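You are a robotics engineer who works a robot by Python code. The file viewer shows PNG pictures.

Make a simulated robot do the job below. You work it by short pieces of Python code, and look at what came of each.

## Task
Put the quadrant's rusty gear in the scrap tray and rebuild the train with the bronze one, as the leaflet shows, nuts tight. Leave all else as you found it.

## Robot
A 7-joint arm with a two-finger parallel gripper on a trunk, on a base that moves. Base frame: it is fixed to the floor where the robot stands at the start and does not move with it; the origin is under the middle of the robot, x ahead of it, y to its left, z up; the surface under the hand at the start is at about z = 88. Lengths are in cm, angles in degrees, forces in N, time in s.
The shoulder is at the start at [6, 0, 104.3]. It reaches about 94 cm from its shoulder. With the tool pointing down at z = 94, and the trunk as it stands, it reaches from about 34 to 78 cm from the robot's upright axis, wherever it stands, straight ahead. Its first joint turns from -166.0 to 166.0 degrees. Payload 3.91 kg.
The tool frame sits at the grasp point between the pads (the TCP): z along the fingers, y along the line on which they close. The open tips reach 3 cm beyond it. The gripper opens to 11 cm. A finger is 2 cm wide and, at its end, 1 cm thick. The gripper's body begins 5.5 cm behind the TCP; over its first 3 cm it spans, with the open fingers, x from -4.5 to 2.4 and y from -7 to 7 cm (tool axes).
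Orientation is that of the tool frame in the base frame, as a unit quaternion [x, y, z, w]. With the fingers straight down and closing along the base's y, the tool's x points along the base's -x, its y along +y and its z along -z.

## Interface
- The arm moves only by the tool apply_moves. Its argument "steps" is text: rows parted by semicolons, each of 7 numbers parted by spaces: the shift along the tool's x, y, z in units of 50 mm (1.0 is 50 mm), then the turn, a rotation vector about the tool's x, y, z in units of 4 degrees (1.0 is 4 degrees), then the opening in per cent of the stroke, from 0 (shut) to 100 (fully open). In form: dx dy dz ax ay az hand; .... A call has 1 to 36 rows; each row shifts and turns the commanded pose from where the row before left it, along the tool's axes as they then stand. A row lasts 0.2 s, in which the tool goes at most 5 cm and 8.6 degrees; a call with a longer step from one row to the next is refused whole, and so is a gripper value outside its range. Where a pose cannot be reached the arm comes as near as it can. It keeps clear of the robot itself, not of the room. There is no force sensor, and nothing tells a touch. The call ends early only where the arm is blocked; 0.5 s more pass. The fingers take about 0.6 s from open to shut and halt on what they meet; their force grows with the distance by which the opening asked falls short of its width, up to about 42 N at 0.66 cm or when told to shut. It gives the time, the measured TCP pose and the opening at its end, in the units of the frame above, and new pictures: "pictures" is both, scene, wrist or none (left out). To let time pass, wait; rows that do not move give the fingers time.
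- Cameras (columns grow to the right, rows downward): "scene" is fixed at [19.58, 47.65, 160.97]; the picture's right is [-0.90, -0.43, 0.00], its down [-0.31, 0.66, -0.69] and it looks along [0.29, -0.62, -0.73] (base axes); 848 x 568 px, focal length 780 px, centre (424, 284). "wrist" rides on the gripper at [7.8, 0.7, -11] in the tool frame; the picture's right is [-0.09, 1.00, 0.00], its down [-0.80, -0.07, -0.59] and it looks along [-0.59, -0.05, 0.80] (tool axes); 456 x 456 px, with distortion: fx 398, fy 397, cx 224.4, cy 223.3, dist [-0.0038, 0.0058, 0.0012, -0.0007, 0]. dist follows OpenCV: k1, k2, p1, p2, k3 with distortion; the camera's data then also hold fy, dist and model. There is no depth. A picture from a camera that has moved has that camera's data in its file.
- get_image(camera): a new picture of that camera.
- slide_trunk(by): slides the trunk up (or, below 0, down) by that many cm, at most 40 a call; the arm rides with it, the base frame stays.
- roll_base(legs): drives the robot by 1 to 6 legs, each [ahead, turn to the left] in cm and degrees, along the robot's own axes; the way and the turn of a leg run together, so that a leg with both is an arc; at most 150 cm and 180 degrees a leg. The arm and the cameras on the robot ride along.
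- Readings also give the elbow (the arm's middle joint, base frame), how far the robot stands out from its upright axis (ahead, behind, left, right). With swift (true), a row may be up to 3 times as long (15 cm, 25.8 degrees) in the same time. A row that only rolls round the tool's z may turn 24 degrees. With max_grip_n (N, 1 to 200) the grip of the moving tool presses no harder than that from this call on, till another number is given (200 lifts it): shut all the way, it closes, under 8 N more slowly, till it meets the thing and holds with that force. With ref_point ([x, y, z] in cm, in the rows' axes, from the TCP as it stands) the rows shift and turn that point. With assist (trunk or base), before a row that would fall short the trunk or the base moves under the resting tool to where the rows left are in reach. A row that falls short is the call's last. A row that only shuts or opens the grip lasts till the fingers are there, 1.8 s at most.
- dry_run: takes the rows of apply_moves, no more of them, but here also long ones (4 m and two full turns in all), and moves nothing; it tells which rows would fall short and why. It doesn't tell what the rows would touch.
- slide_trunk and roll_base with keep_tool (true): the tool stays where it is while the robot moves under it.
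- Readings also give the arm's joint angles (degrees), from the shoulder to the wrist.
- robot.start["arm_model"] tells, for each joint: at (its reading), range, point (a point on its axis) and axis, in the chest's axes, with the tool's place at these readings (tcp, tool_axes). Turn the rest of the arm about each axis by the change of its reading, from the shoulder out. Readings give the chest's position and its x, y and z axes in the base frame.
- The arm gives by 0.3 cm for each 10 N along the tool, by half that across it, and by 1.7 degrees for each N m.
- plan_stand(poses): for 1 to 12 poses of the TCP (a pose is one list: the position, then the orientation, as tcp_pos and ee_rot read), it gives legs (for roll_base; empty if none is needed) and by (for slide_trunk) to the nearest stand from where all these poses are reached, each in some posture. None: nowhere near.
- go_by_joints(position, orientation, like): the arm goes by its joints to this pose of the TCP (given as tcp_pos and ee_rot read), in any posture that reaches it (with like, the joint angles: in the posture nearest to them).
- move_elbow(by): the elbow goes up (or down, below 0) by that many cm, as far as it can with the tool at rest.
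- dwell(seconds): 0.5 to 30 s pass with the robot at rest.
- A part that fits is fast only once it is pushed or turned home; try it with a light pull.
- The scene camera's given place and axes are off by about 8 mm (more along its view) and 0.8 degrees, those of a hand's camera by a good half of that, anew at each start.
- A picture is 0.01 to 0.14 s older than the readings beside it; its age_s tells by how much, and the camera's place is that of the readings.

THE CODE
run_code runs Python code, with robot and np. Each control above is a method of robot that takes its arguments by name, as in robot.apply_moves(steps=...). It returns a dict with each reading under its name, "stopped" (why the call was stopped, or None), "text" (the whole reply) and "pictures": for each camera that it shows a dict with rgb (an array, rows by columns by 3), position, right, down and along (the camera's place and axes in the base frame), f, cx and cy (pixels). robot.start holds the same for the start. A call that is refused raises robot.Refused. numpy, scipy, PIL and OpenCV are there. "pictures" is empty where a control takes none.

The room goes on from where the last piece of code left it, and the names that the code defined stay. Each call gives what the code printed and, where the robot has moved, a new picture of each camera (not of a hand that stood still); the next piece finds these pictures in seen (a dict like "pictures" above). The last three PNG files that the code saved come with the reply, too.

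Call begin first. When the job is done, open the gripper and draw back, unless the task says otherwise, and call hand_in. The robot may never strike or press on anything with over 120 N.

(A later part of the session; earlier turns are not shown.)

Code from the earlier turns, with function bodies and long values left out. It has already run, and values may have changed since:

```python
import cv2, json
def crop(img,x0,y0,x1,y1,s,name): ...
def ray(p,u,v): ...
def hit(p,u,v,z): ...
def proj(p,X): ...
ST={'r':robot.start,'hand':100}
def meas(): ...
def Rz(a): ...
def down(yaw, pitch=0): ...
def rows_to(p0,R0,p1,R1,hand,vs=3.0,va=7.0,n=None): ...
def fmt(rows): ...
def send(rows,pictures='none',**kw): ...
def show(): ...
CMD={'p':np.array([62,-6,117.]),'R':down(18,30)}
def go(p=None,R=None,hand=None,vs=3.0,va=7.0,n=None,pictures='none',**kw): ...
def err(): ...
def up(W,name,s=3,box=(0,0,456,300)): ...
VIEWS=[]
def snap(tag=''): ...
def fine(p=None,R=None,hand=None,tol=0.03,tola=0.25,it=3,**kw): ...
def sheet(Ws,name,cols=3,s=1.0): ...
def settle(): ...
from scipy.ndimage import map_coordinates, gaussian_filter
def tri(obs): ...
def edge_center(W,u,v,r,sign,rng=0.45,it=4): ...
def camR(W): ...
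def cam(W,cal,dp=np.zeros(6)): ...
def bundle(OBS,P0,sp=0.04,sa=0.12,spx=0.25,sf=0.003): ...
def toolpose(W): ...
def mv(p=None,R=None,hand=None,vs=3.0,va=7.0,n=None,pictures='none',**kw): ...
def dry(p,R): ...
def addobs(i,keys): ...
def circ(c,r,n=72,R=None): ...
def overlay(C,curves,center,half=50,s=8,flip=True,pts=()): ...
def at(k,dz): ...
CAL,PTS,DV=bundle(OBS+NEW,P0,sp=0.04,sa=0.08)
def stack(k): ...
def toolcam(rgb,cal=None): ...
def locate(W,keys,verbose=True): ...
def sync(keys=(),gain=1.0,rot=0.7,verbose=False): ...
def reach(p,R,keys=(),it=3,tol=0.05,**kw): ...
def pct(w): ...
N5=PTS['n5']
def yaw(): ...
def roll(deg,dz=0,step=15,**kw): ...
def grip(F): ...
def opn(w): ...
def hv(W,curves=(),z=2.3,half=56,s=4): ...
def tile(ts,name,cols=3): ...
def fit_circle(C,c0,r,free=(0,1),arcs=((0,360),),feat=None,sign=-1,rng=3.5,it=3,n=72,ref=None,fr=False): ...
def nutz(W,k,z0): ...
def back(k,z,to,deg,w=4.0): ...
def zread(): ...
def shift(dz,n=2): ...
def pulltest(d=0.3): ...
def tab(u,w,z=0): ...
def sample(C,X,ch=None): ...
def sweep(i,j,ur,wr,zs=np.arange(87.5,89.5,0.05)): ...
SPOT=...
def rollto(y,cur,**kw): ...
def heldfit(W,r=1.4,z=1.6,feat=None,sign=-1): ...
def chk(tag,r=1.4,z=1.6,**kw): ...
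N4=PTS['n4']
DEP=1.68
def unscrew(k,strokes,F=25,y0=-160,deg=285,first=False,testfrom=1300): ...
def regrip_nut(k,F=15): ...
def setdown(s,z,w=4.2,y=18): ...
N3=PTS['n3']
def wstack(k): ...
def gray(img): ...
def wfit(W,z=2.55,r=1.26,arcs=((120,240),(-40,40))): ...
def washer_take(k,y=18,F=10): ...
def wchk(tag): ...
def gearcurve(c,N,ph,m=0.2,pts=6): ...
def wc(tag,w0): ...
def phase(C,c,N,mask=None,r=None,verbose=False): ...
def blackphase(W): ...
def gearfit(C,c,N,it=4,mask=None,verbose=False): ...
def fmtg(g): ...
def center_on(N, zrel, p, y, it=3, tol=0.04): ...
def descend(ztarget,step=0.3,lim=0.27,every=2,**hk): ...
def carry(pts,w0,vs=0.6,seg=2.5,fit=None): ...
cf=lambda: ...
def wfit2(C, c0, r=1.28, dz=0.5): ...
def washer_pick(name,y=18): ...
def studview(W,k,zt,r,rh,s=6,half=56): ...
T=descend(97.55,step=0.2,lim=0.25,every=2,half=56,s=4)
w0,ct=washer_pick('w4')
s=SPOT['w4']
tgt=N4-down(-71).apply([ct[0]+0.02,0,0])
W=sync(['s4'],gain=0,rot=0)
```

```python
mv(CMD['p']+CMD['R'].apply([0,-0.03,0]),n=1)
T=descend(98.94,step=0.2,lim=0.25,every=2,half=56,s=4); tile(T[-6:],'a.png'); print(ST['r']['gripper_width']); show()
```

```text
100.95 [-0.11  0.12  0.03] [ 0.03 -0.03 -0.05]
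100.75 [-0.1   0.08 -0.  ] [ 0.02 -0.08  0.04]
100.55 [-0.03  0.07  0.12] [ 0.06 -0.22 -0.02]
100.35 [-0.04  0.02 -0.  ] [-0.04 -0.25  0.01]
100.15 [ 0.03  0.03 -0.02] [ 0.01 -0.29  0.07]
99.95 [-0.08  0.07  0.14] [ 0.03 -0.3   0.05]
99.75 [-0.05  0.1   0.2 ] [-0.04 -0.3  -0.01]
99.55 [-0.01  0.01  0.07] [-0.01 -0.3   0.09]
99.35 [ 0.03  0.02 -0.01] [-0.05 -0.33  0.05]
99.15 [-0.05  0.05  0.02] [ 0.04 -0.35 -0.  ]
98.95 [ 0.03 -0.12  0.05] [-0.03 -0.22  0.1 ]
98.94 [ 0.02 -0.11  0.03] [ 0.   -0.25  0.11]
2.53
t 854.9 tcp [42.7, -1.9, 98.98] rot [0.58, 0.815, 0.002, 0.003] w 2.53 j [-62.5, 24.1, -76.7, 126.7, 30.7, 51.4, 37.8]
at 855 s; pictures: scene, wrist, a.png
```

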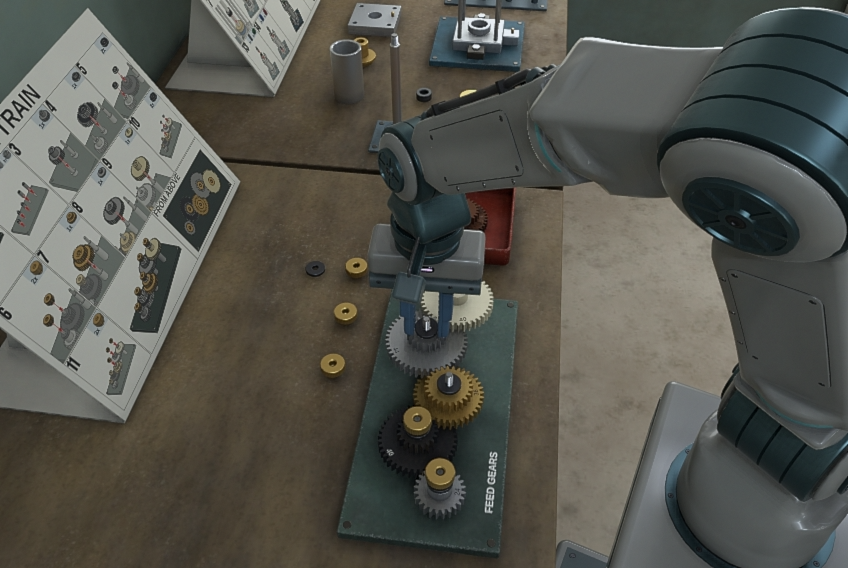

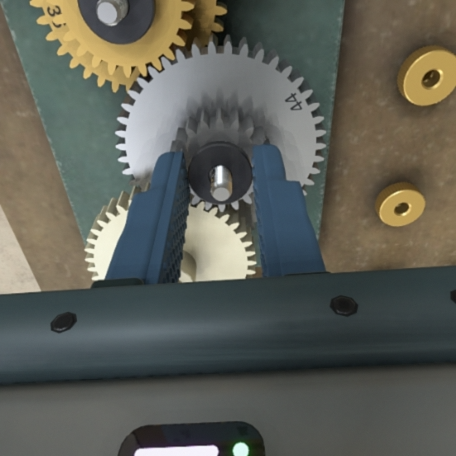

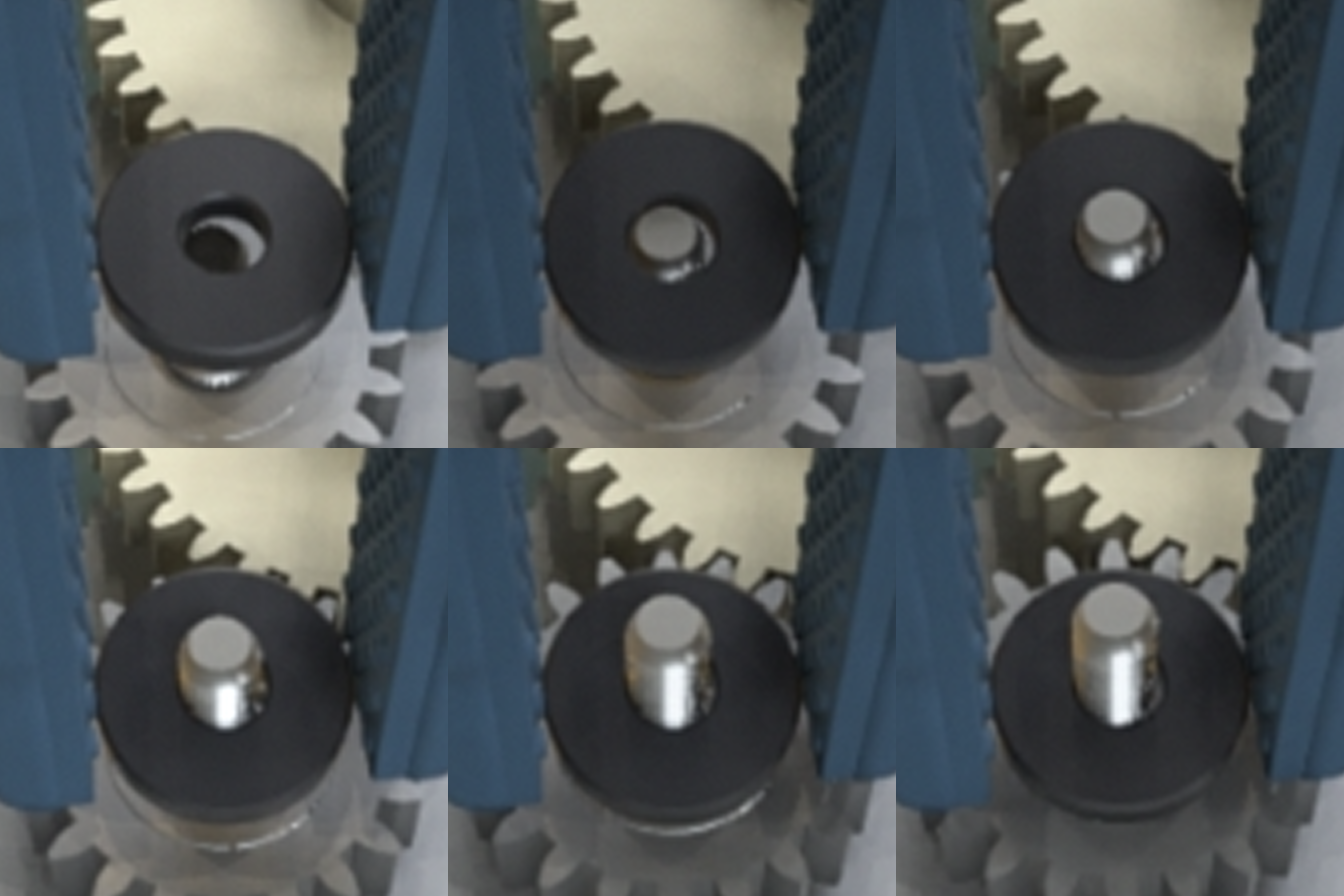

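```python
opn(3.8); settle(); W=snap(); T0=hv(W); shift(2.5,n=3); mv([N4[0],N4[1],105])
print(ST['r']['elbow']); ST['r']=robot.move_elbow(by=6); print(ST['r']['elbow'],ST['r']['stopped']); show(); sync()
w0,ct=washer_pick('w5')
roll(-71-18,step=8); s=SPOT['w5']
carry([[s[0],s[1],93.4],[53,-9,93.6],[50,-9,103],[N5[0],N5[1],103]],w0,vs=0.7,seg=3.5)
tgt=N5-down(-71).apply([ct[0]+0.02,0,0])
W=reach([tgt[0],tgt[1],102.7],down(-71),['s4'],it=2,tol=0.07,vs=0.5)
shift(-0.3,n=2)
W=sync(['s4'],gain=0,rot=0); print(fmtg(gearfit(toolcam(W['rgb']),[0,0,102.4-95.91],40)))
tile([studview(W,'n5',2.52,1.28,0.45),cv2.resize(T0,(672,672))],'b.png',2)
```

```text
[13.35, 11.97, 139.96]
[12.28, 6.74, 141.51] None
t 858.6 tcp [42.66, -1.66, 105.04] rot [0.58, 0.815, 0.002, 0.002] w 3.83 j [-70.0, 11.9, -79.6, 121.7, 14.1, 56.7, 53.9]
sync at [ 42.67  -1.59 105.01] err [-0.04  0.14  0.01] [-0.07 -0.28  0.04] w 3.83
sync at [ 63.01 -11.25  92.88] err [ 0.   -0.18 -0.12] [ 0.26  0.19 -0.16] w 3.83
seen [ 63.09 -11.1   88.6 ] 0.12863386140699418
sync at [ 63.01 -11.03  91.4 ] err [-0.07  0.07  0.05] [-0.21 -0.03 -0.26] w 3.83
[-0.12 -0.04  2.52] 0.9421089603120187 [ 63.06 -11.05  91.07]
[-0.02  0.03  2.52] 0.538706476099549 [ 63.15 -11.11  91.01]
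held 2.55 [ 0.02 -0.02  2.52] 0.4517547483941683
at [62.96, -11.11, 93.39] 2.55 
at [52.82, -8.95, 93.37] 2.55 
at [49.84, -9.05, 103.0] 2.55 
at [41.37, -7.5, 102.86] 2.55 
sync at [ 41.49  -7.66 102.67] err [-0.11  0.02 -0.03] [0.03 0.19 0.25] w 2.55
sync at [ 41.49  -7.65 102.67] err [-0.11  0.03 -0.03] [0.03 0.19 0.25] w 2.55
sync at [ 41.59  -7.67 102.44] err [-0.01  0.01  0.04] [-0.14 -0.17 -0.34] w 2.55
c [0.09 0.02 6.49] ph 1.59 res 0.004 n 31
stud in tool [0.04 0.   3.21]
at 893 s; pictures: scene, wrist, a.png, b.png
```

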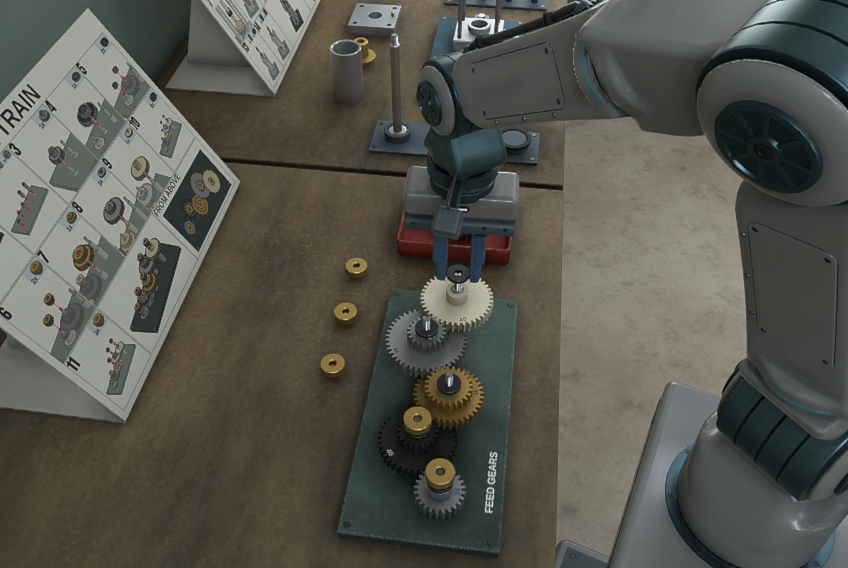

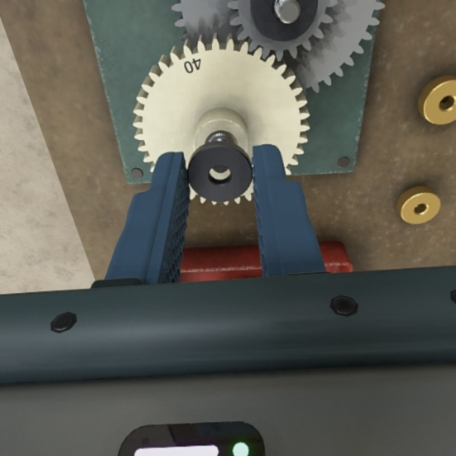

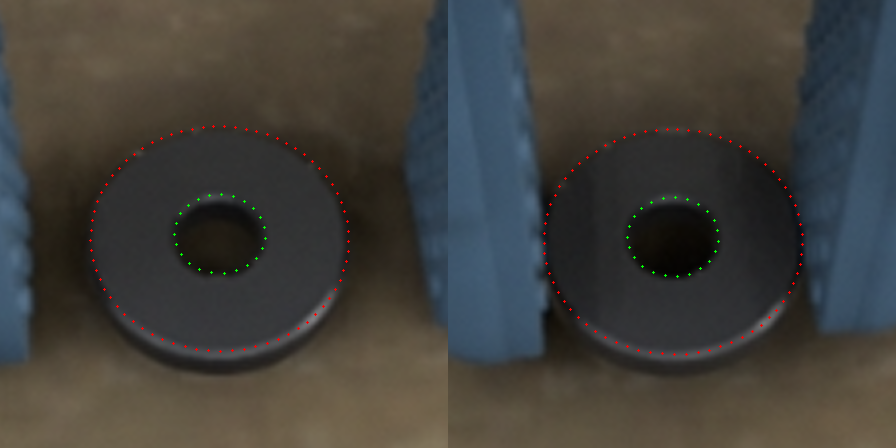

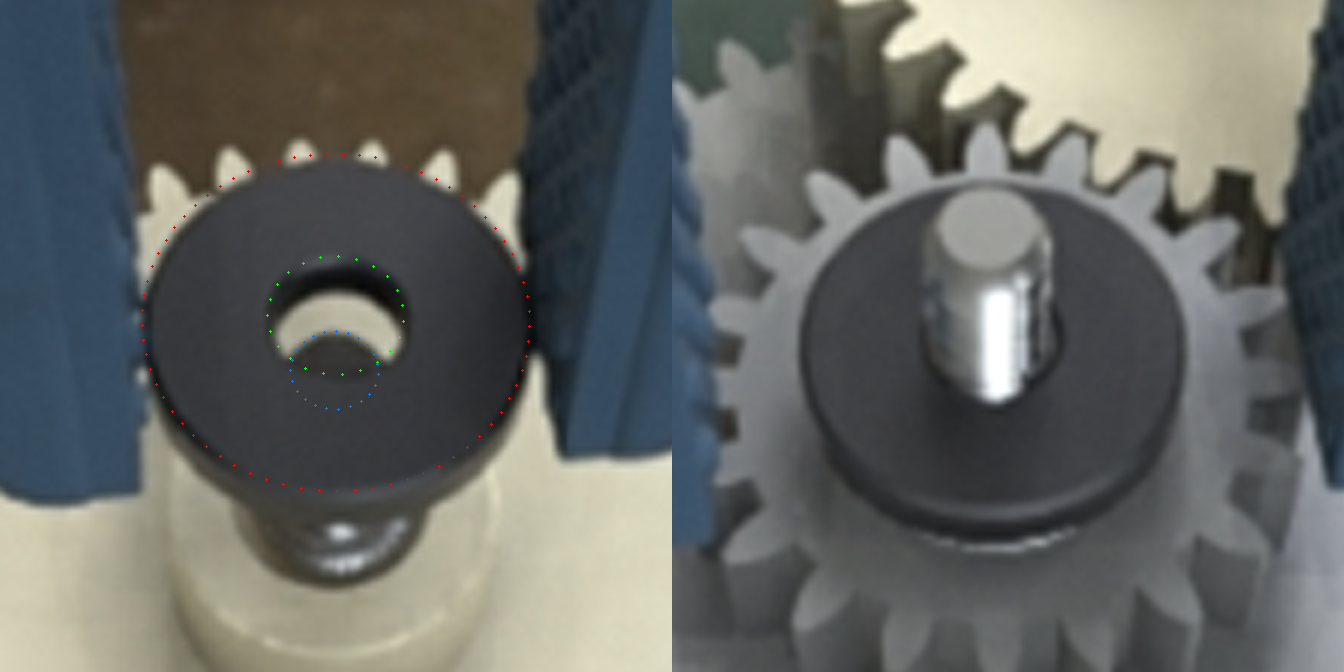

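```python
T=descend(100.33,step=0.2,lim=0.25,every=2,half=56,s=4); print(ST['r']['gripper_width'])
if abs(zread()[0][2]-100.33)<0.2:
    opn(3.8); settle(); T.append(hv(snap()))
tile(T[-6:],'a.png')
```

```text
102.20 [ 0.05  0.1  -0.08] [-0.13 -0.19 -0.32]
102.00 [-0.08 -0.04  0.02] [-0.19 -0.23 -0.33]
101.80 [ 0.04 -0.03  0.08] [-0.08 -0.27 -0.29]
101.60 [ 0.05 -0.02  0.08] [-0.19 -0.19 -0.29]
101.40 [-0.03 -0.04  0.07] [-0.17 -0.13 -0.28]
101.20 [0.12 0.04 0.03] [-0.17 -0.16 -0.21]
101.00 [0.05 0.12 0.  ] [-0.14 -0.21 -0.23]
100.80 [ 0.02  0.09 -0.01] [-0.11 -0.2  -0.36]
100.60 [-0.01 -0.04  0.16] [-0.18 -0.24 -0.3 ]
100.40 [0.05 0.05 0.04] [-0.19 -0.3  -0.29]
100.33 [-0.03  0.11 -0.11] [-0.21 -0.17 -0.3 ]
2.55
at 902 s; pictures: scene, wrist, a.png
```

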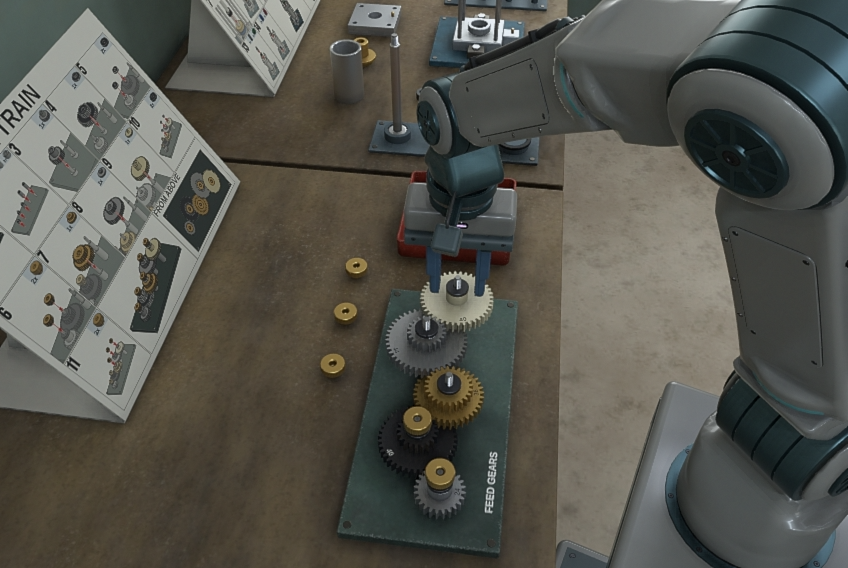

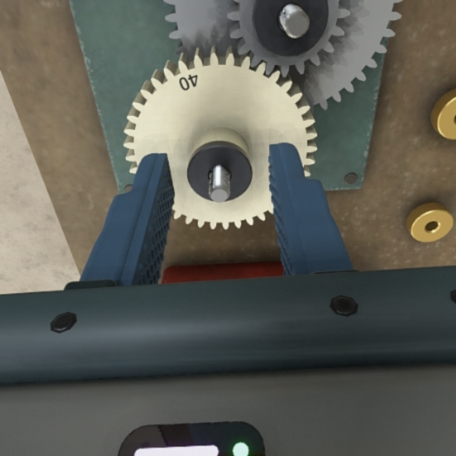

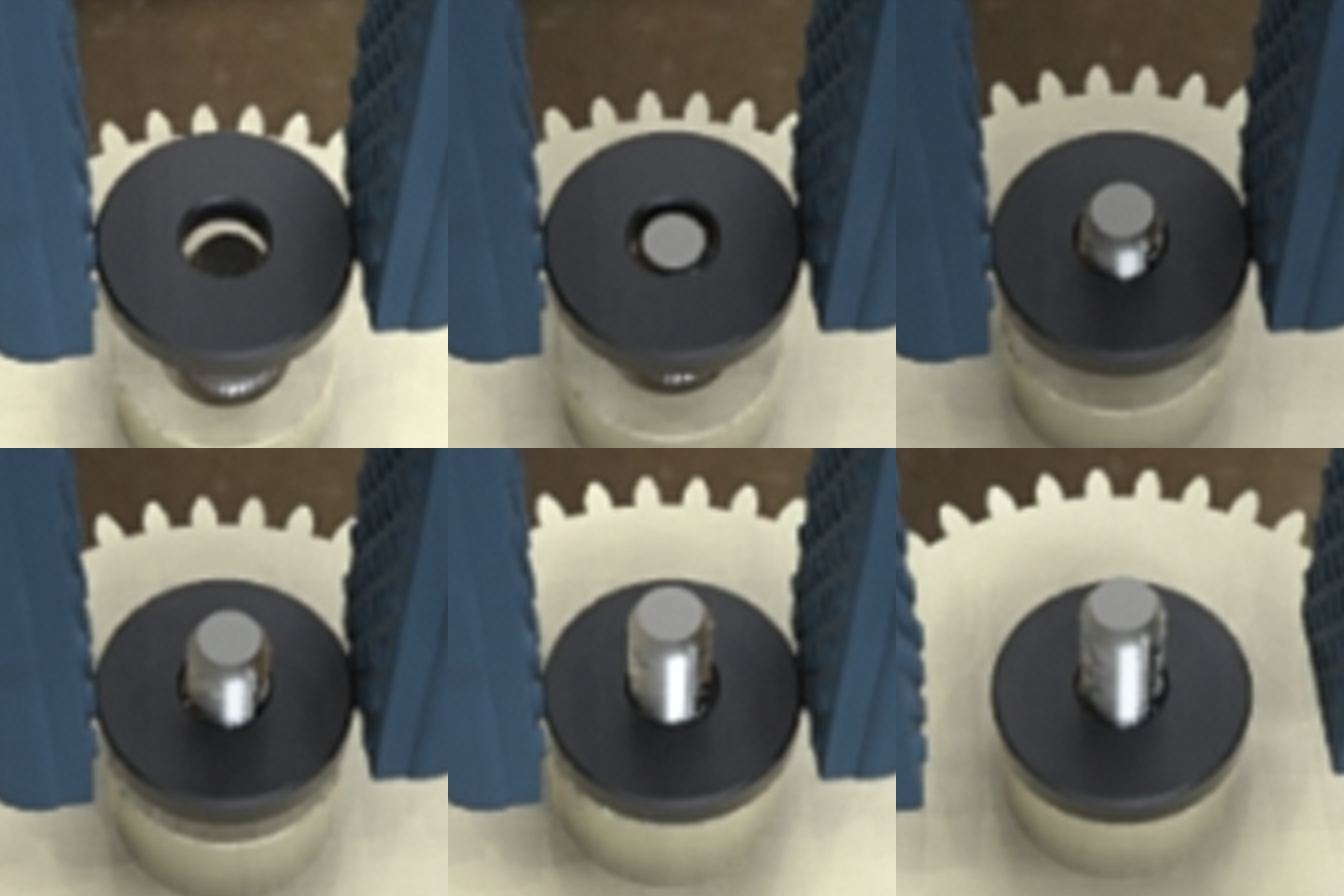

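```python
shift(2.5,n=3); mv([N5[0],N5[1],105])
def nfit(C,c0):
    c,_,e=fit_circle(C,c0,1.4,arcs=((100,260),),rng=6); return c,e
def nut_pick(name,y=18,F=20):
    s=SPOT[name]; mv([s[0],s[1],104],down(y),hand=pct(4.2))
    W=reach([s[0],s[1],93.6],down(y),it=1,vs=1.5)
    c,e=nfit(cam(W,CAL),[s[0],s[1],89.68]); print('seen',c,e)
    W=reach([c[0],c[1],91.33],down(y),it=1,tol=0.07,vs=0.6)
    for i in range(3):
        settle(); W=snap(); ct,e=nfit(toolcam(W['rgb']),[0,0,1.65]); print(ct,e,toolpose(W)[0])
        d=CMD['R'].apply([ct[0],ct[1],0])
        if np.linalg.norm(d)<0.09: break
        mv(CMD['p']+0.6*d,n=2)
    T=[hv(W,[circ(ct,1.4),circ(ct,0.45,24)])]
    w0=grip(F); shift(0.5,n=3); settle(); W=snap(); ct=heldfit(W,z=1.65); print('held',w0,ct)
    T.append(hv(W,[circ(ct,1.4),circ(ct,0.45,24)])); tile(T,'a.png',2); return w0,ct
w0,ct=nut_pick('nut3')
roll(-71-18,step=8); s=SPOT['nut3']
carry([[s[0],s[1],93.4],[49,5,93.6],[48,5,100.5],[N3[0],N3[1],100.5]],w0,vs=0.7,seg=3.5)
tgt=N3-down(-71).apply([ct[0]+0.03,0,0])
W=reach([tgt[0],tgt[1],100.2],down(-71),['n2'],it=2,tol=0.07,vs=0.5)
shift(-0.3,n=2); W=sync(['n2'],gain=0,rot=0); print(heldfit(W,z=1.65))
tile([studview(W,'n3',1.65,1.4,0.45)],'b.png',1)
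```

```text
sync at [52.97  2.4  93.65] err [ 0.14 -0.05  0.05] [-0.23 -0.07 -0.36] w 4.27
seen [52.69  2.46 89.68] 0.11530031769660175
sync at [52.83  2.41 91.17] err [ 0.14 -0.05 -0.16] [-0.12 -0.07  0.16] w 4.27
[-0.04 -0.01  1.65] 0.11207355838284841 [52.64  2.44 91.33]
held 2.66 [-0.06 -0.01  1.65]
at [52.74, 2.46, 93.41] 2.66 
at [48.89, 5.0, 93.69] 2.66 
at [47.9, 5.07, 100.67] 2.66 
at [37.6, 3.16, 100.48] 2.66 
sync at [ 37.64   3.19 100.09] err [-0.22  0.09 -0.11] [ 0.24 -0.15 -0.1 ] w 2.66
sync at [ 37.83   3.06 100.18] err [-0.03 -0.04 -0.02] [ 0.28 -0.07 -0.07] w 2.66
sync at [37.81  3.1  99.91] err [-0.05 -0.01  0.01] [ 0.27 -0.18 -0.09] w 2.66
[0.11 0.01 1.65]
stud in tool [-0.06  0.04  3.46]
at 932 s; pictures: scene, wrist, a.png, b.png
```

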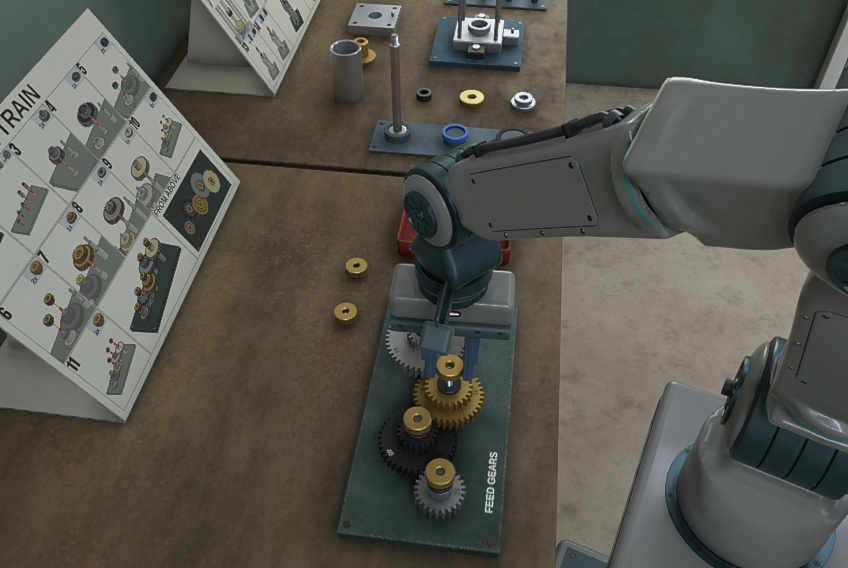

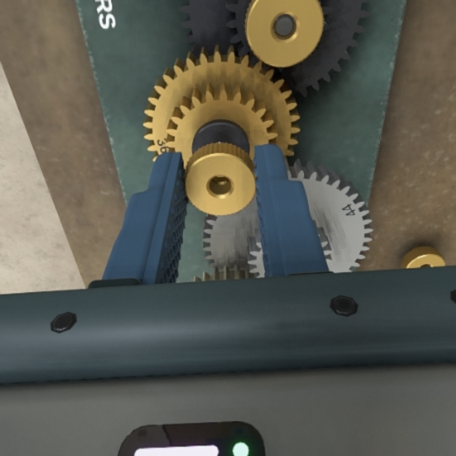

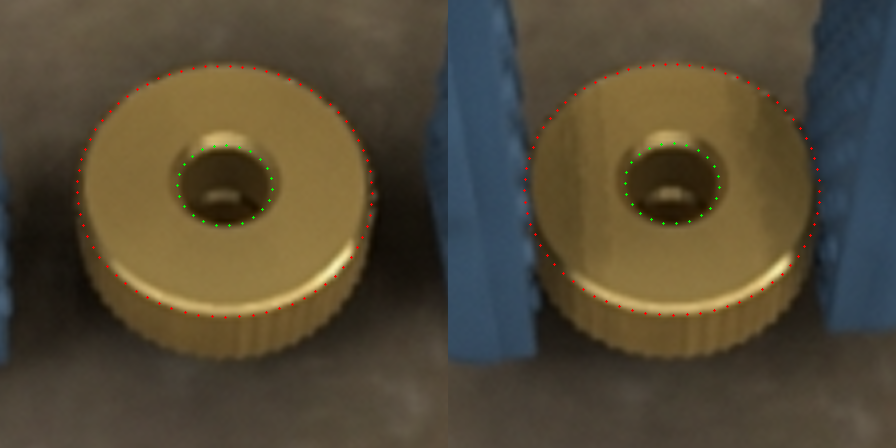

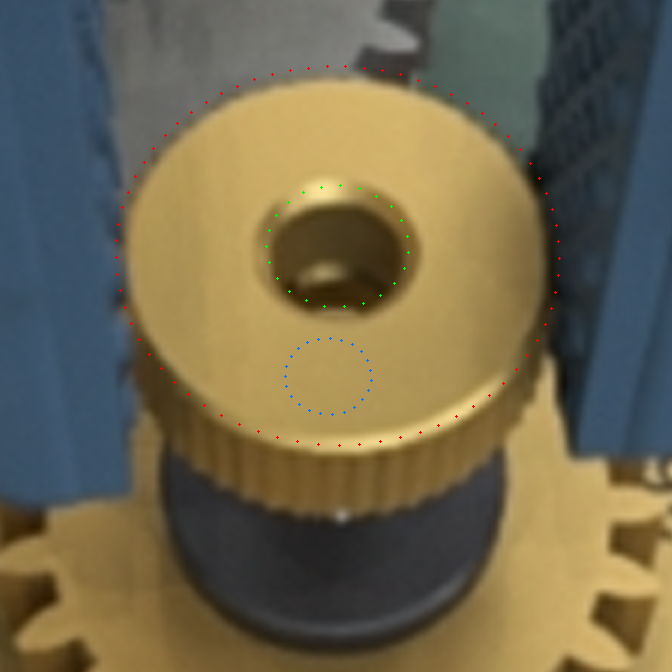

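```python
idx=len(VIEWS)-1
sel=[VIEWS[i] for i in (idx-3,idx-2,idx)]
tile([hv(V,[circ([0,0,1.65],1.4),circ([0,0,2.65],1.4),circ([0,0,1.65],0.52,24)],half=45,s=5) for V in sel],'a.png')
for V in sel: print(V['tcp'],heldfit(V,z=1.65))
```

```text
[52.59  2.47 91.95] [-0.06 -0.01  1.65]
[ 37.69   3.25 100.05] [0.11 0.01 1.65]
[ 37.81   3.14 100.04] [0.11 0.01 1.65]
at 932 s; pictures: a.png
```

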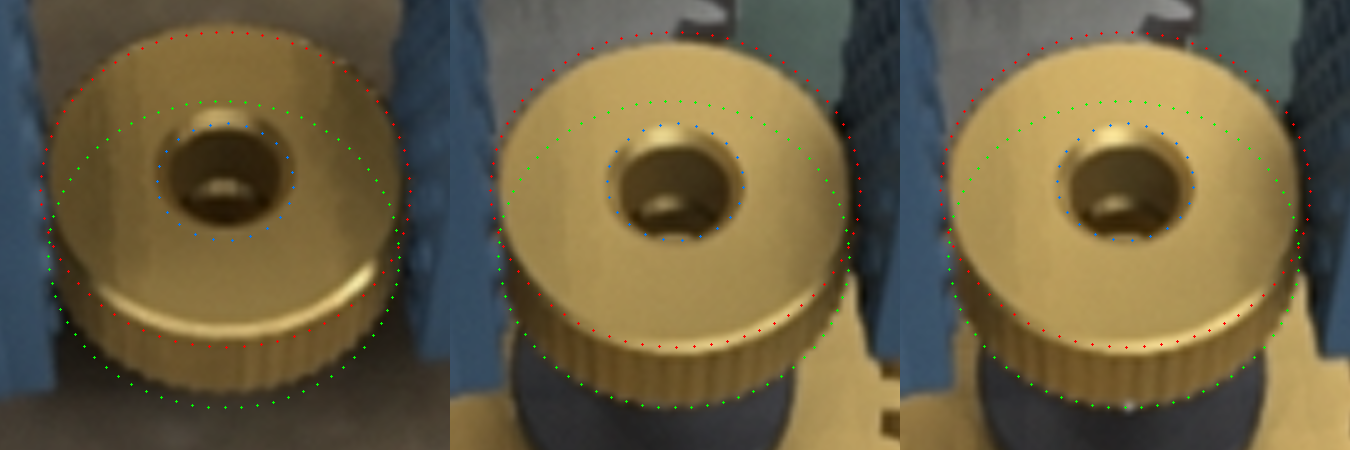

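```python
A,Bv=sel[0]['rgb'].astype(np.float32),sel[2]['rgb'].astype(np.float32)
for V in sel+[VIEWS[idx-4]]:
    C=toolcam(V['rgb']); c0=heldfit(V,z=1.65)
    c,r,e=fit_circle(C,c0-[0.04,0,0],0.4,arcs=((0,360),),rng=3,feat=gray,sign=1,fr=True); print('hole',c,round(r,3),round(e,2))
    c2,r2,e2=fit_circle(C,c0,1.38,arcs=((95,265),),rng=3,feat=lambda im:im[...,0]-im[...,2],sign=-1,fr=True); print('  far',c2,round(r2,3),round(e2,2))
    c3,r3,e3=fit_circle(C,c0+[0,0,0.95],1.4,arcs=((-25,25),),free=(0,),rng=4,feat=lambda im:im[...,0]-im[...,2],sign=-1); print('  near',c3,round(e3,2))
    q=proj(C,c0)[0]; row=map_coordinates((V['rgb'][...,0].astype(float)-V['rgb'][...,2]),[q[1]-3+0*np.arange(170,270,0.1),np.arange(170,270,0.1)],order=3); g=np.gradient(row); print('  width px',(np.argmin(g)-np.argmax(g))*0.1)
```

```text
hole [-0.04 -0.    1.65] 0.439 0.18
  far [-0.08  0.    1.65] 1.388 0.21
  near [-0.11 -0.01  2.6 ] 0.16
  width px 71.7
hole [0.1  0.01 1.65] 0.424 0.02
  far [0.06 0.02 1.65] 1.363 0.16
  near [0.01 0.01 2.6 ] 0.15
  width px 70.2
hole [0.1  0.01 1.65] 0.424 0.05
  far [0.06 0.02 1.65] 1.36 0.15
  near [0.01 0.01 2.6 ] 0.2
  width px 70.3
hole [-0.02 -0.01  1.65] 0.434 0.2
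  far [-0.07 -0.01  1.65] 1.382 0.17
  near [-0.1  -0.01  2.6 ] 0.21
  width px 72.8
at 932 s; pictures: none, as the robot has not moved
```

```python
T=descend(98.75,step=0.15,lim=0.22,every=2,half=56,s=4); print(ST['r']['gripper_width'],heldfit(VIEWS[-1],z=1.92)); tile(T[-6:],'a.png'); show()
```

```text
99.75 [ 0.07 -0.03 -0.04] [ 0.34 -0.09 -0.1 ]
99.60 [ 0.05 -0.06 -0.12] [ 0.31 -0.03 -0.08]
99.45 [ 0.04 -0.05 -0.05] [ 0.25 -0.12 -0.07]
99.30 [ 0.08  0.   -0.11] [ 0.33 -0.14 -0.13]
99.15 [-0.01  0.   -0.11] [ 0.3  -0.16 -0.13]
99.00 [ 0.04 -0.01  0.01] [ 0.39 -0.06 -0.03]
98.85 [ 0.05 -0.01  0.16] [ 0.39 -0.05 -0.03]
98.75 [ 0.04 -0.01  0.25] [ 0.41 -0.17 -0.03]
held up
2.66 [-0.05 -0.01  1.92]
t 937.4 tcp [37.93, 3.19, 98.98] rot [0.581, 0.814, 0.004, -0.001] w 2.66 j [-84.4, 23.6, -90.9, 134.3, 31.8, 50.6, 43.0]
at 937 s; pictures: scene, wrist, a.png
```

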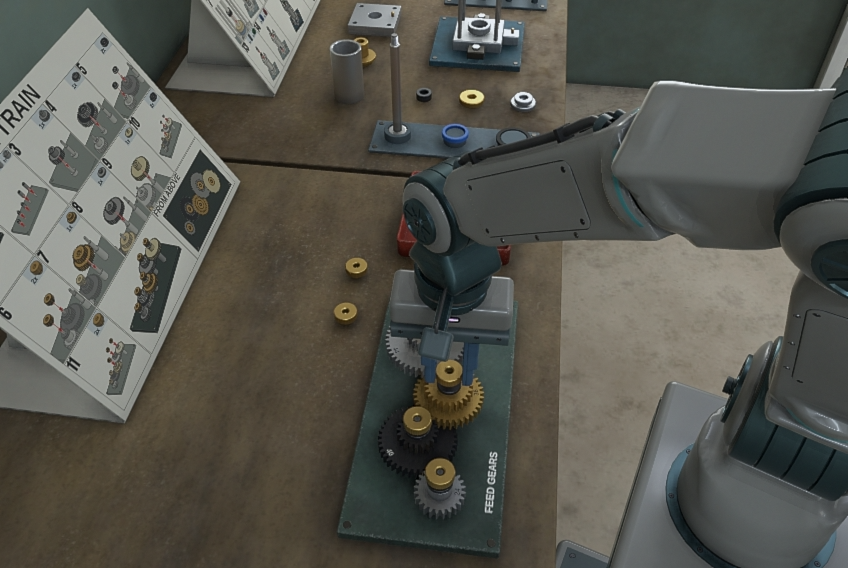

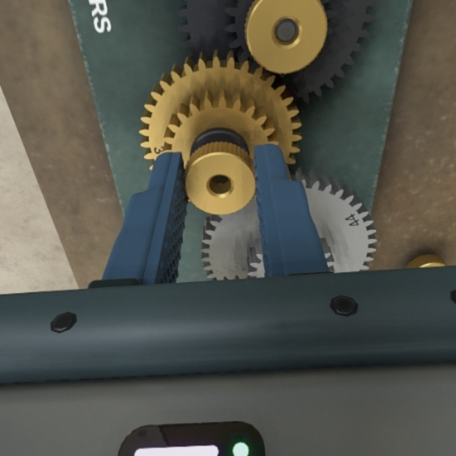

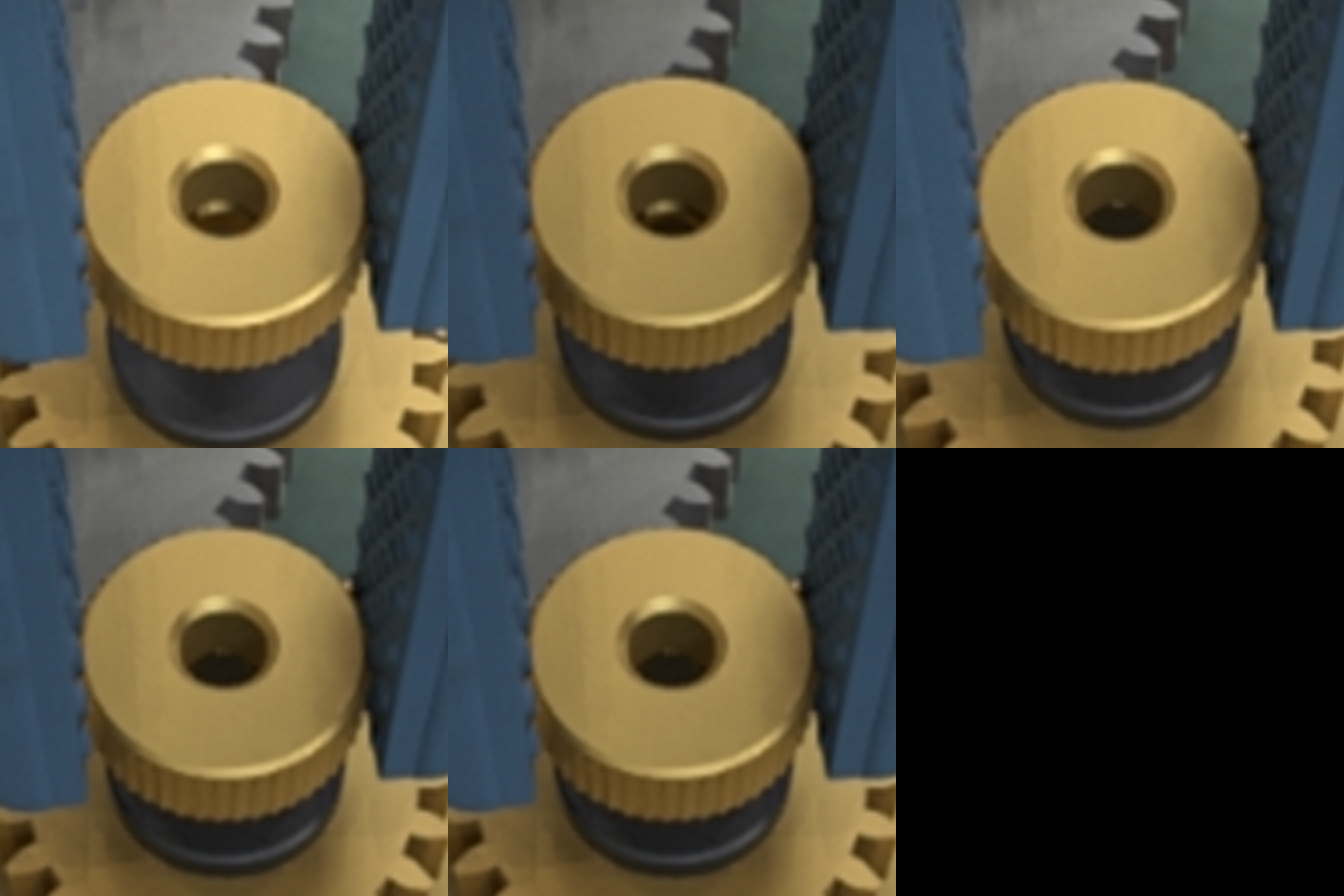

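```python
shift(0.08,n=1); roll(-85,dz=-0.025,step=10); err(); IN={'n3':85}
def stroke_in(k,deg=280,y0=125,cur=None,F=25,press=0.1,pull=False,step=15):
    opn(4.0); roll(y0-cur,step=22)
    zt=PTS[k][2]+0.17+max(0,0.45-IN[k]/360*0.105)
    mv([PTS[k][0],PTS[k][1],zt+DEP],down(y0),n=2)
    W=sync([],gain=0.5,rot=0.5); T=[hv(W,s=3)]; zm,e=nutz(W,k,zt)
    mv([PTS[k][0],PTS[k][1],zt+DEP],down(y0),n=2)
    w=grip(F); shift(-press,n=1); roll(-deg,-deg/360*0.105,step=step); IN[k]+=deg; shift(press,n=1)
    W=snap(); T.append(hv(W,s=3)); e=ST['err']
    dz=None
    if pull: dz=pulltest(0.25)[0]; shift(-0.25)
    print(k,'before: model %.2f seen %.2f'%(zt,zm),'w',w,'in',IN[k],'pull',dz,e[0],e[1],ST['r']['joint angles'])
    return T
T=stroke_in('n3',cur=-156,deg=275); T+=stroke_in('n3',cur=-150,deg=275,pull=True); tile(T,'a.png',4)
```

```text
t 940.0 tcp [37.96, 3.05, 99.06] err [ 0.1  -0.05  0.26] [0.11 0.02 0.13] w 2.66 j [-80.3, 47.8, -100.1, 134.1, 52.0, 68.1, 105.7]
sync at [37.95  3.05 98.8 ] err [ 0.08 -0.02  0.07] [ 0.2  -0.22  0.14] w 3.97
n3 before: model 97.05 seen 97.09 w 2.73 in 360 pull None [-0.   -0.   -0.08] [ 0.08  0.14 -0.2 ] [-79.9, 49.1, -100.2, 134.6, 53.0, 68.7, 98.7]
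sync at [37.86  3.08 98.66] err [-0.01  0.01  0.01] [-0.12 -0.12 -0.15] w 4.0
n3 before: model 96.97 seen 96.87 w 2.7 in 635 pull -0.02779266808106229 [ 0.09 -0.01  0.01] [ 0.02  0.36 -0.2 ] [-79.4, 50.0, -100.2, 134.4, 53.3, 69.6, 98.3]
at 966 s; pictures: scene, wrist, a.png
```

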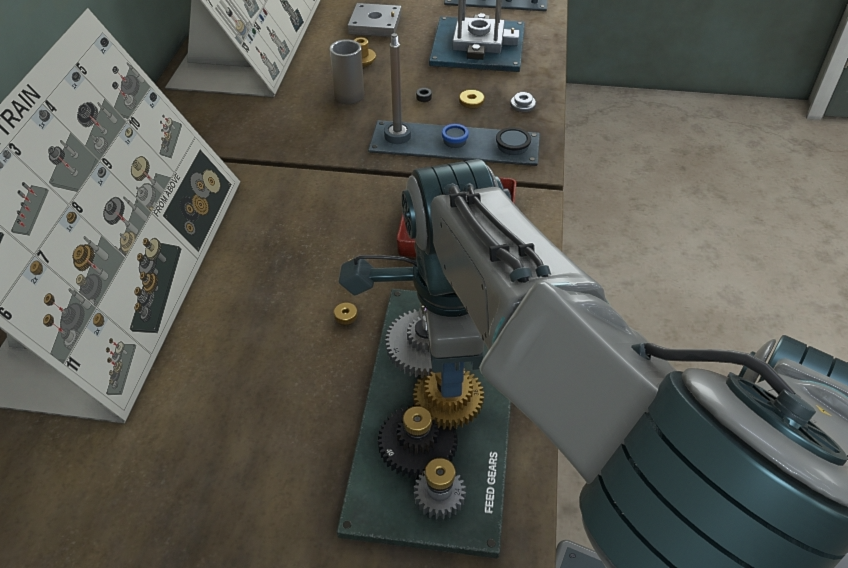

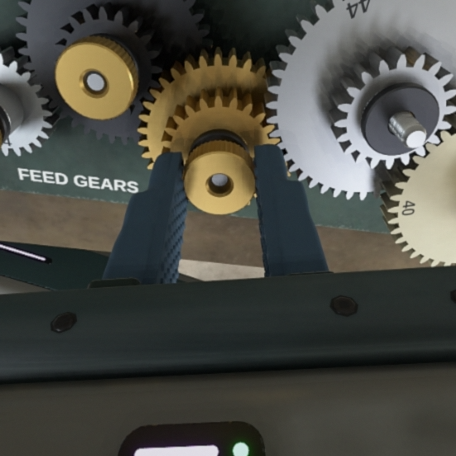

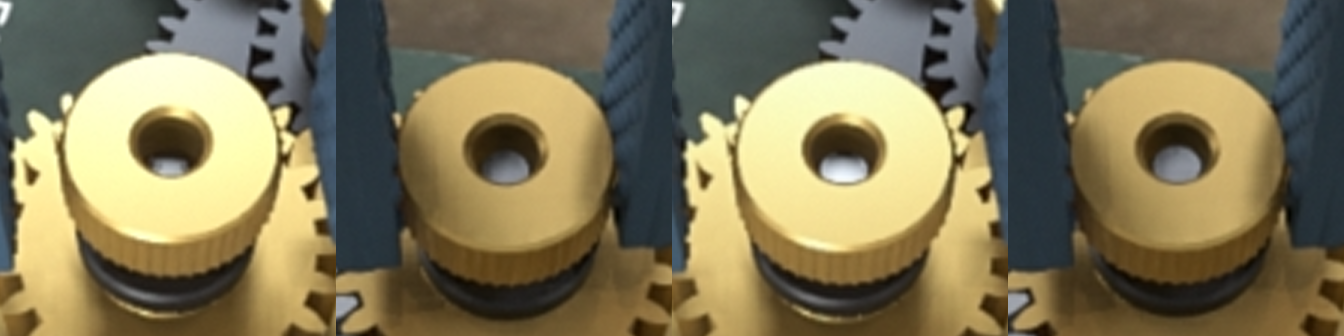

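```python
print(ST['r']['elbow'])
def knurl(W,z=None,N=None):
    C=toolcam(W['rgb']); c=heldfit(W,z=DEP) if z is None else heldfit(W,z=z)
    th=np.radians(np.linspace(-45,45,361))+np.arctan2(C['position'][1],C['position'][0]); g=W['rgb'].astype(float)[...,:2].mean(2); s=0
    for dz in (0.35,0.5,0.65,0.8):
        q=proj(C,np.array([c[0],0,c[2]+dz])+1.39*np.stack([np.cos(th),np.sin(th),0*th],1)); s=s+map_coordinates(g,[q[:,1],q[:,0]],order=3)
    s=(s-gaussian_filter(s,16))*np.hanning(len(s))
    if N is None:
        Ns=np.arange(30,80); a=[abs((s*np.exp(1j*n*th)).sum()) for n in Ns]; return Ns[np.argmax(a)],max(a)
    Z=(s*np.exp(1j*N*th)).sum(); return round(np.degrees(np.angle(Z))/N,2),round(abs(Z))
print([knurl(V) for V in VIEWS[-5:]])
opn(4.0); shift(3.5,n=4); ST['r']=robot.move_elbow(by=15); print(ST['r']['elbow']); show(); sync(); mv([N3[0],N3[1],101.5],down(-150),n=2); sync(gain=0.7); mv([N3[0],N3[1],98.6],down(-150),vs=0.7)
T=stroke_in('n3',cur=-150,deg=275); T+=stroke_in('n3',cur=-150,deg=275); tile(T,'a.png',4)
```

```text
[15.02, 27.39, 129.05]
[(np.int64(50), np.float64(553.523093299312)), (np.int64(47), np.float64(1465.0290877507637)), (np.int64(40), np.float64(459.3774497831889)), (np.int64(41), np.float64(418.9365508431356)), (np.int64(41), np.float64(447.81442839153334))]
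[8.66, 7.55, 141.86]
t 969.4 tcp [37.87, 3.06, 102.22] rot [0.966, 0.26, -0.002, -0.001] w 4.01 j [-98.4, 11.4, -99.3, 131.3, 14.3, 51.8, 139.8]
sync at [ 37.8    3.   102.18] err [-0.07 -0.07  0.11] [-0.01  0.38  0.01] w 4.01
sync at [ 38.01   3.06 101.5 ] err [ 0.14 -0.02 -0.  ] [ 0.14 -0.24  0.02] w 4.01
sync at [37.81  3.23 98.54] err [-0.06  0.16 -0.03] [-0.19  0.02  0.16] w 4.01
n3 before: model 96.89 seen 96.93 w 2.7 in 910 pull None [ 0.05 -0.01 -0.07] [0.   0.   0.02] [-81.9, 15.8, -83.9, 134.7, 22.2, 45.8, 132.3]
sync at [37.83  3.14 98.68] err [-0.04  0.07  0.19] [-0.11 -0.   -0.01] w 4.02
n3 before: model 96.81 seen 96.86 w 2.71 in 1185 pull None [ 0.24 -0.03  0.06] [0.08 0.14 0.13] [-66.2, 6.1, -63.5, 134.6, 8.1, 43.0, 146.8]
at 996 s; pictures: scene, wrist, a.png
```

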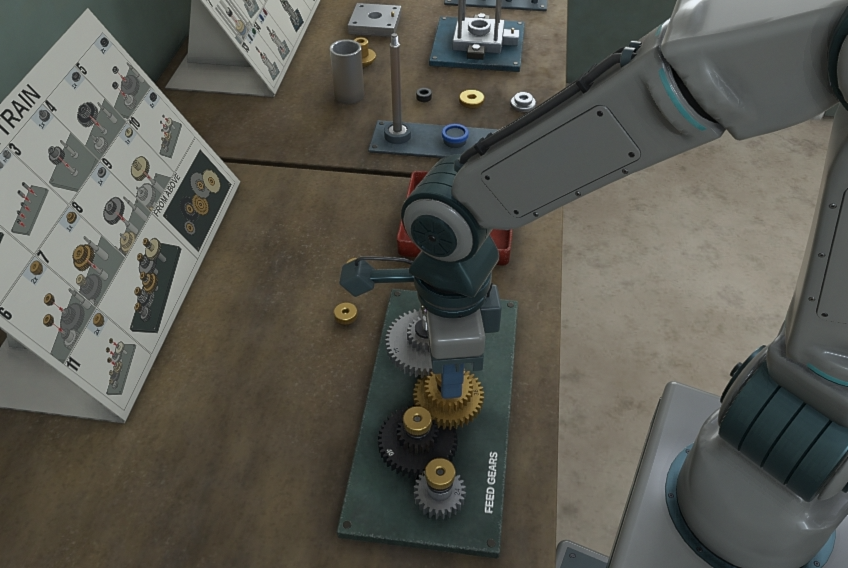

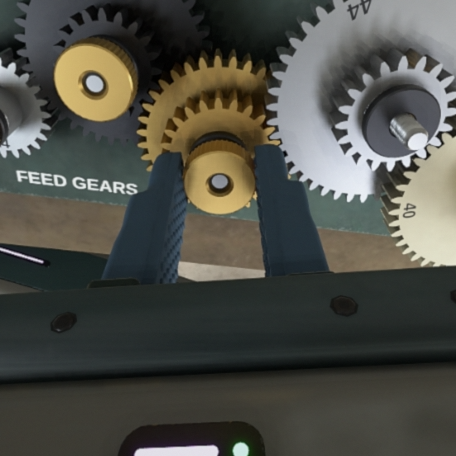

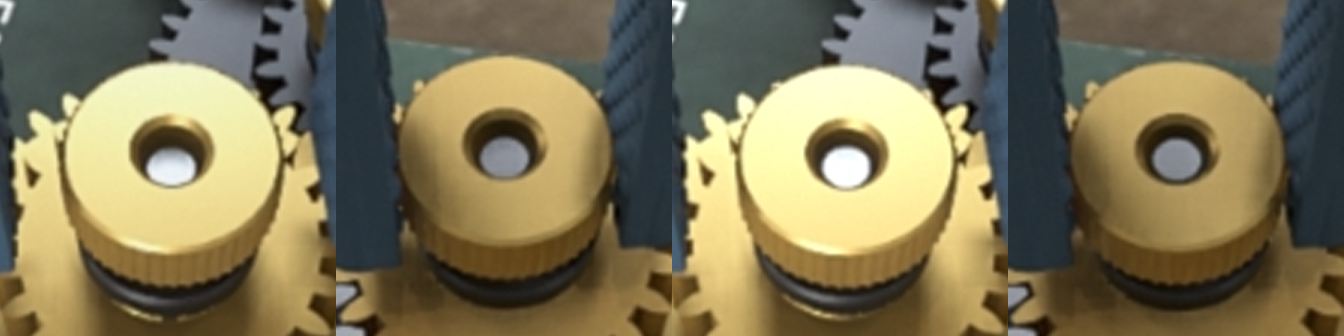

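```python
def kphase(W,N=48,z=None):
    C=toolcam(W['rgb']); z=DEP if z is None else z; c=heldfit(W,z=z)
    th=np.radians(np.linspace(-40,40,321))+np.arctan2(C['position'][1],C['position'][0]); im=W['rgb'].astype(float); g=im[...,0]-0.6*im[...,2]
    e=np.stack([np.cos(th),np.sin(th),0*th],1); best=[]
    dzs=np.arange(0.6,1.5,0.02)
    P=np.array([map_coordinates(g,proj(C,np.array([c[0],0,c[2]+dz])+1.39*e).T[::-1],order=3) for dz in dzs])
    D=np.clip(-np.gradient(P,axis=0),0,None)**2; s=(D*dzs[:,None]).sum(0)/D.sum(0)
    s=(s-gaussian_filter(s,20))*np.hanning(len(s)); Z=(s*np.exp(1j*N*th)).sum()
    return round(np.degrees(np.angle(Z))/N,2),round(abs(Z),2)
def strip(W): 
    return np.ascontiguousarray(hv(W,half=40,s=5.6,z=2.7)[200:400])
def stroke_watch(k,cur,y0=125,F=25,steps=10,d=26.25,stop=2):
    opn(4.0); roll(y0-cur,step=22)
    zt=PTS[k][2]+0.17+max(0,0.45-IN[k]/360*0.105)
    mv([PTS[k][0],PTS[k][1],zt+DEP],down(y0),n=2); W=sync([],gain=0.5,rot=0.5); mv([PTS[k][0],PTS[k][1],zt+DEP],down(y0),n=2)
    w=grip(F); W=snap(); last=kphase(W); print('w',w,last); T=[strip(W)]; slips=0; y=y0
    for i in range(steps):
        roll(-d,-d/360*0.105,step=7); y-=d; IN[k]+=d; W=snap(); ph=kphase(W); dp=(ph[0]-last[0]+3.75)%7.5-3.75; last=ph
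        lag=np.degrees((toolpose(W)[1]*CMD['R'].inv()).as_rotvec())[2]
        print('in',IN[k],'knurl',ph,'change %.2f lag %.2f'%(dp,lag),'w',ST['r']['gripper_width']); T.append(strip(W))
        slips=slips+1 if abs(dp)>1.2 else 0
        if slips>=stop: break
    tile(T,'a.png',3); return y,slips
y,slips=stroke_watch('n3',-150)
```

```text
sync at [37.87  3.03 98.42] err [-0.   -0.04  0.01] [ 0.02  0.33 -0.27] w 4.0
w 2.71 (np.float64(-1.62), np.float64(1.02))
in 1211.25 knurl (np.float64(-1.77), np.float64(1.15)) change -0.15 lag 0.27 w 2.71
in 1237.5 knurl (np.float64(-1.52), np.float64(1.2)) change 0.25 lag 0.37 w 2.71
in 1263.75 knurl (np.float64(-1.8), np.float64(1.23)) change -0.28 lag 0.36 w 2.71
in 1290.0 knurl (np.float64(-2.02), np.float64(1.25)) change -0.22 lag 0.25 w 2.71
in 1316.25 knurl (np.float64(-2.16), np.float64(1.26)) change -0.14 lag 0.36 w 2.71
in 1342.5 knurl (np.float64(-2.5), np.float64(1.13)) change -0.34 lag 0.35 w 2.71
in 1368.75 knurl (np.float64(-2.55), np.float64(1.06)) change -0.05 lag 0.39 w 2.71
in 1395.0 knurl (np.float64(-2.9), np.float64(1.15)) change -0.35 lag 0.33 w 2.71
in 1421.25 knurl (np.float64(3.72), np.float64(1.31)) change -0.88 lag 0.40 w 2.71
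in 1447.5 knurl (np.float64(-2.61), np.float64(1.39)) change 1.17 lag 0.54 w 2.7
at 1015 s; pictures: scene, wrist, a.png
```

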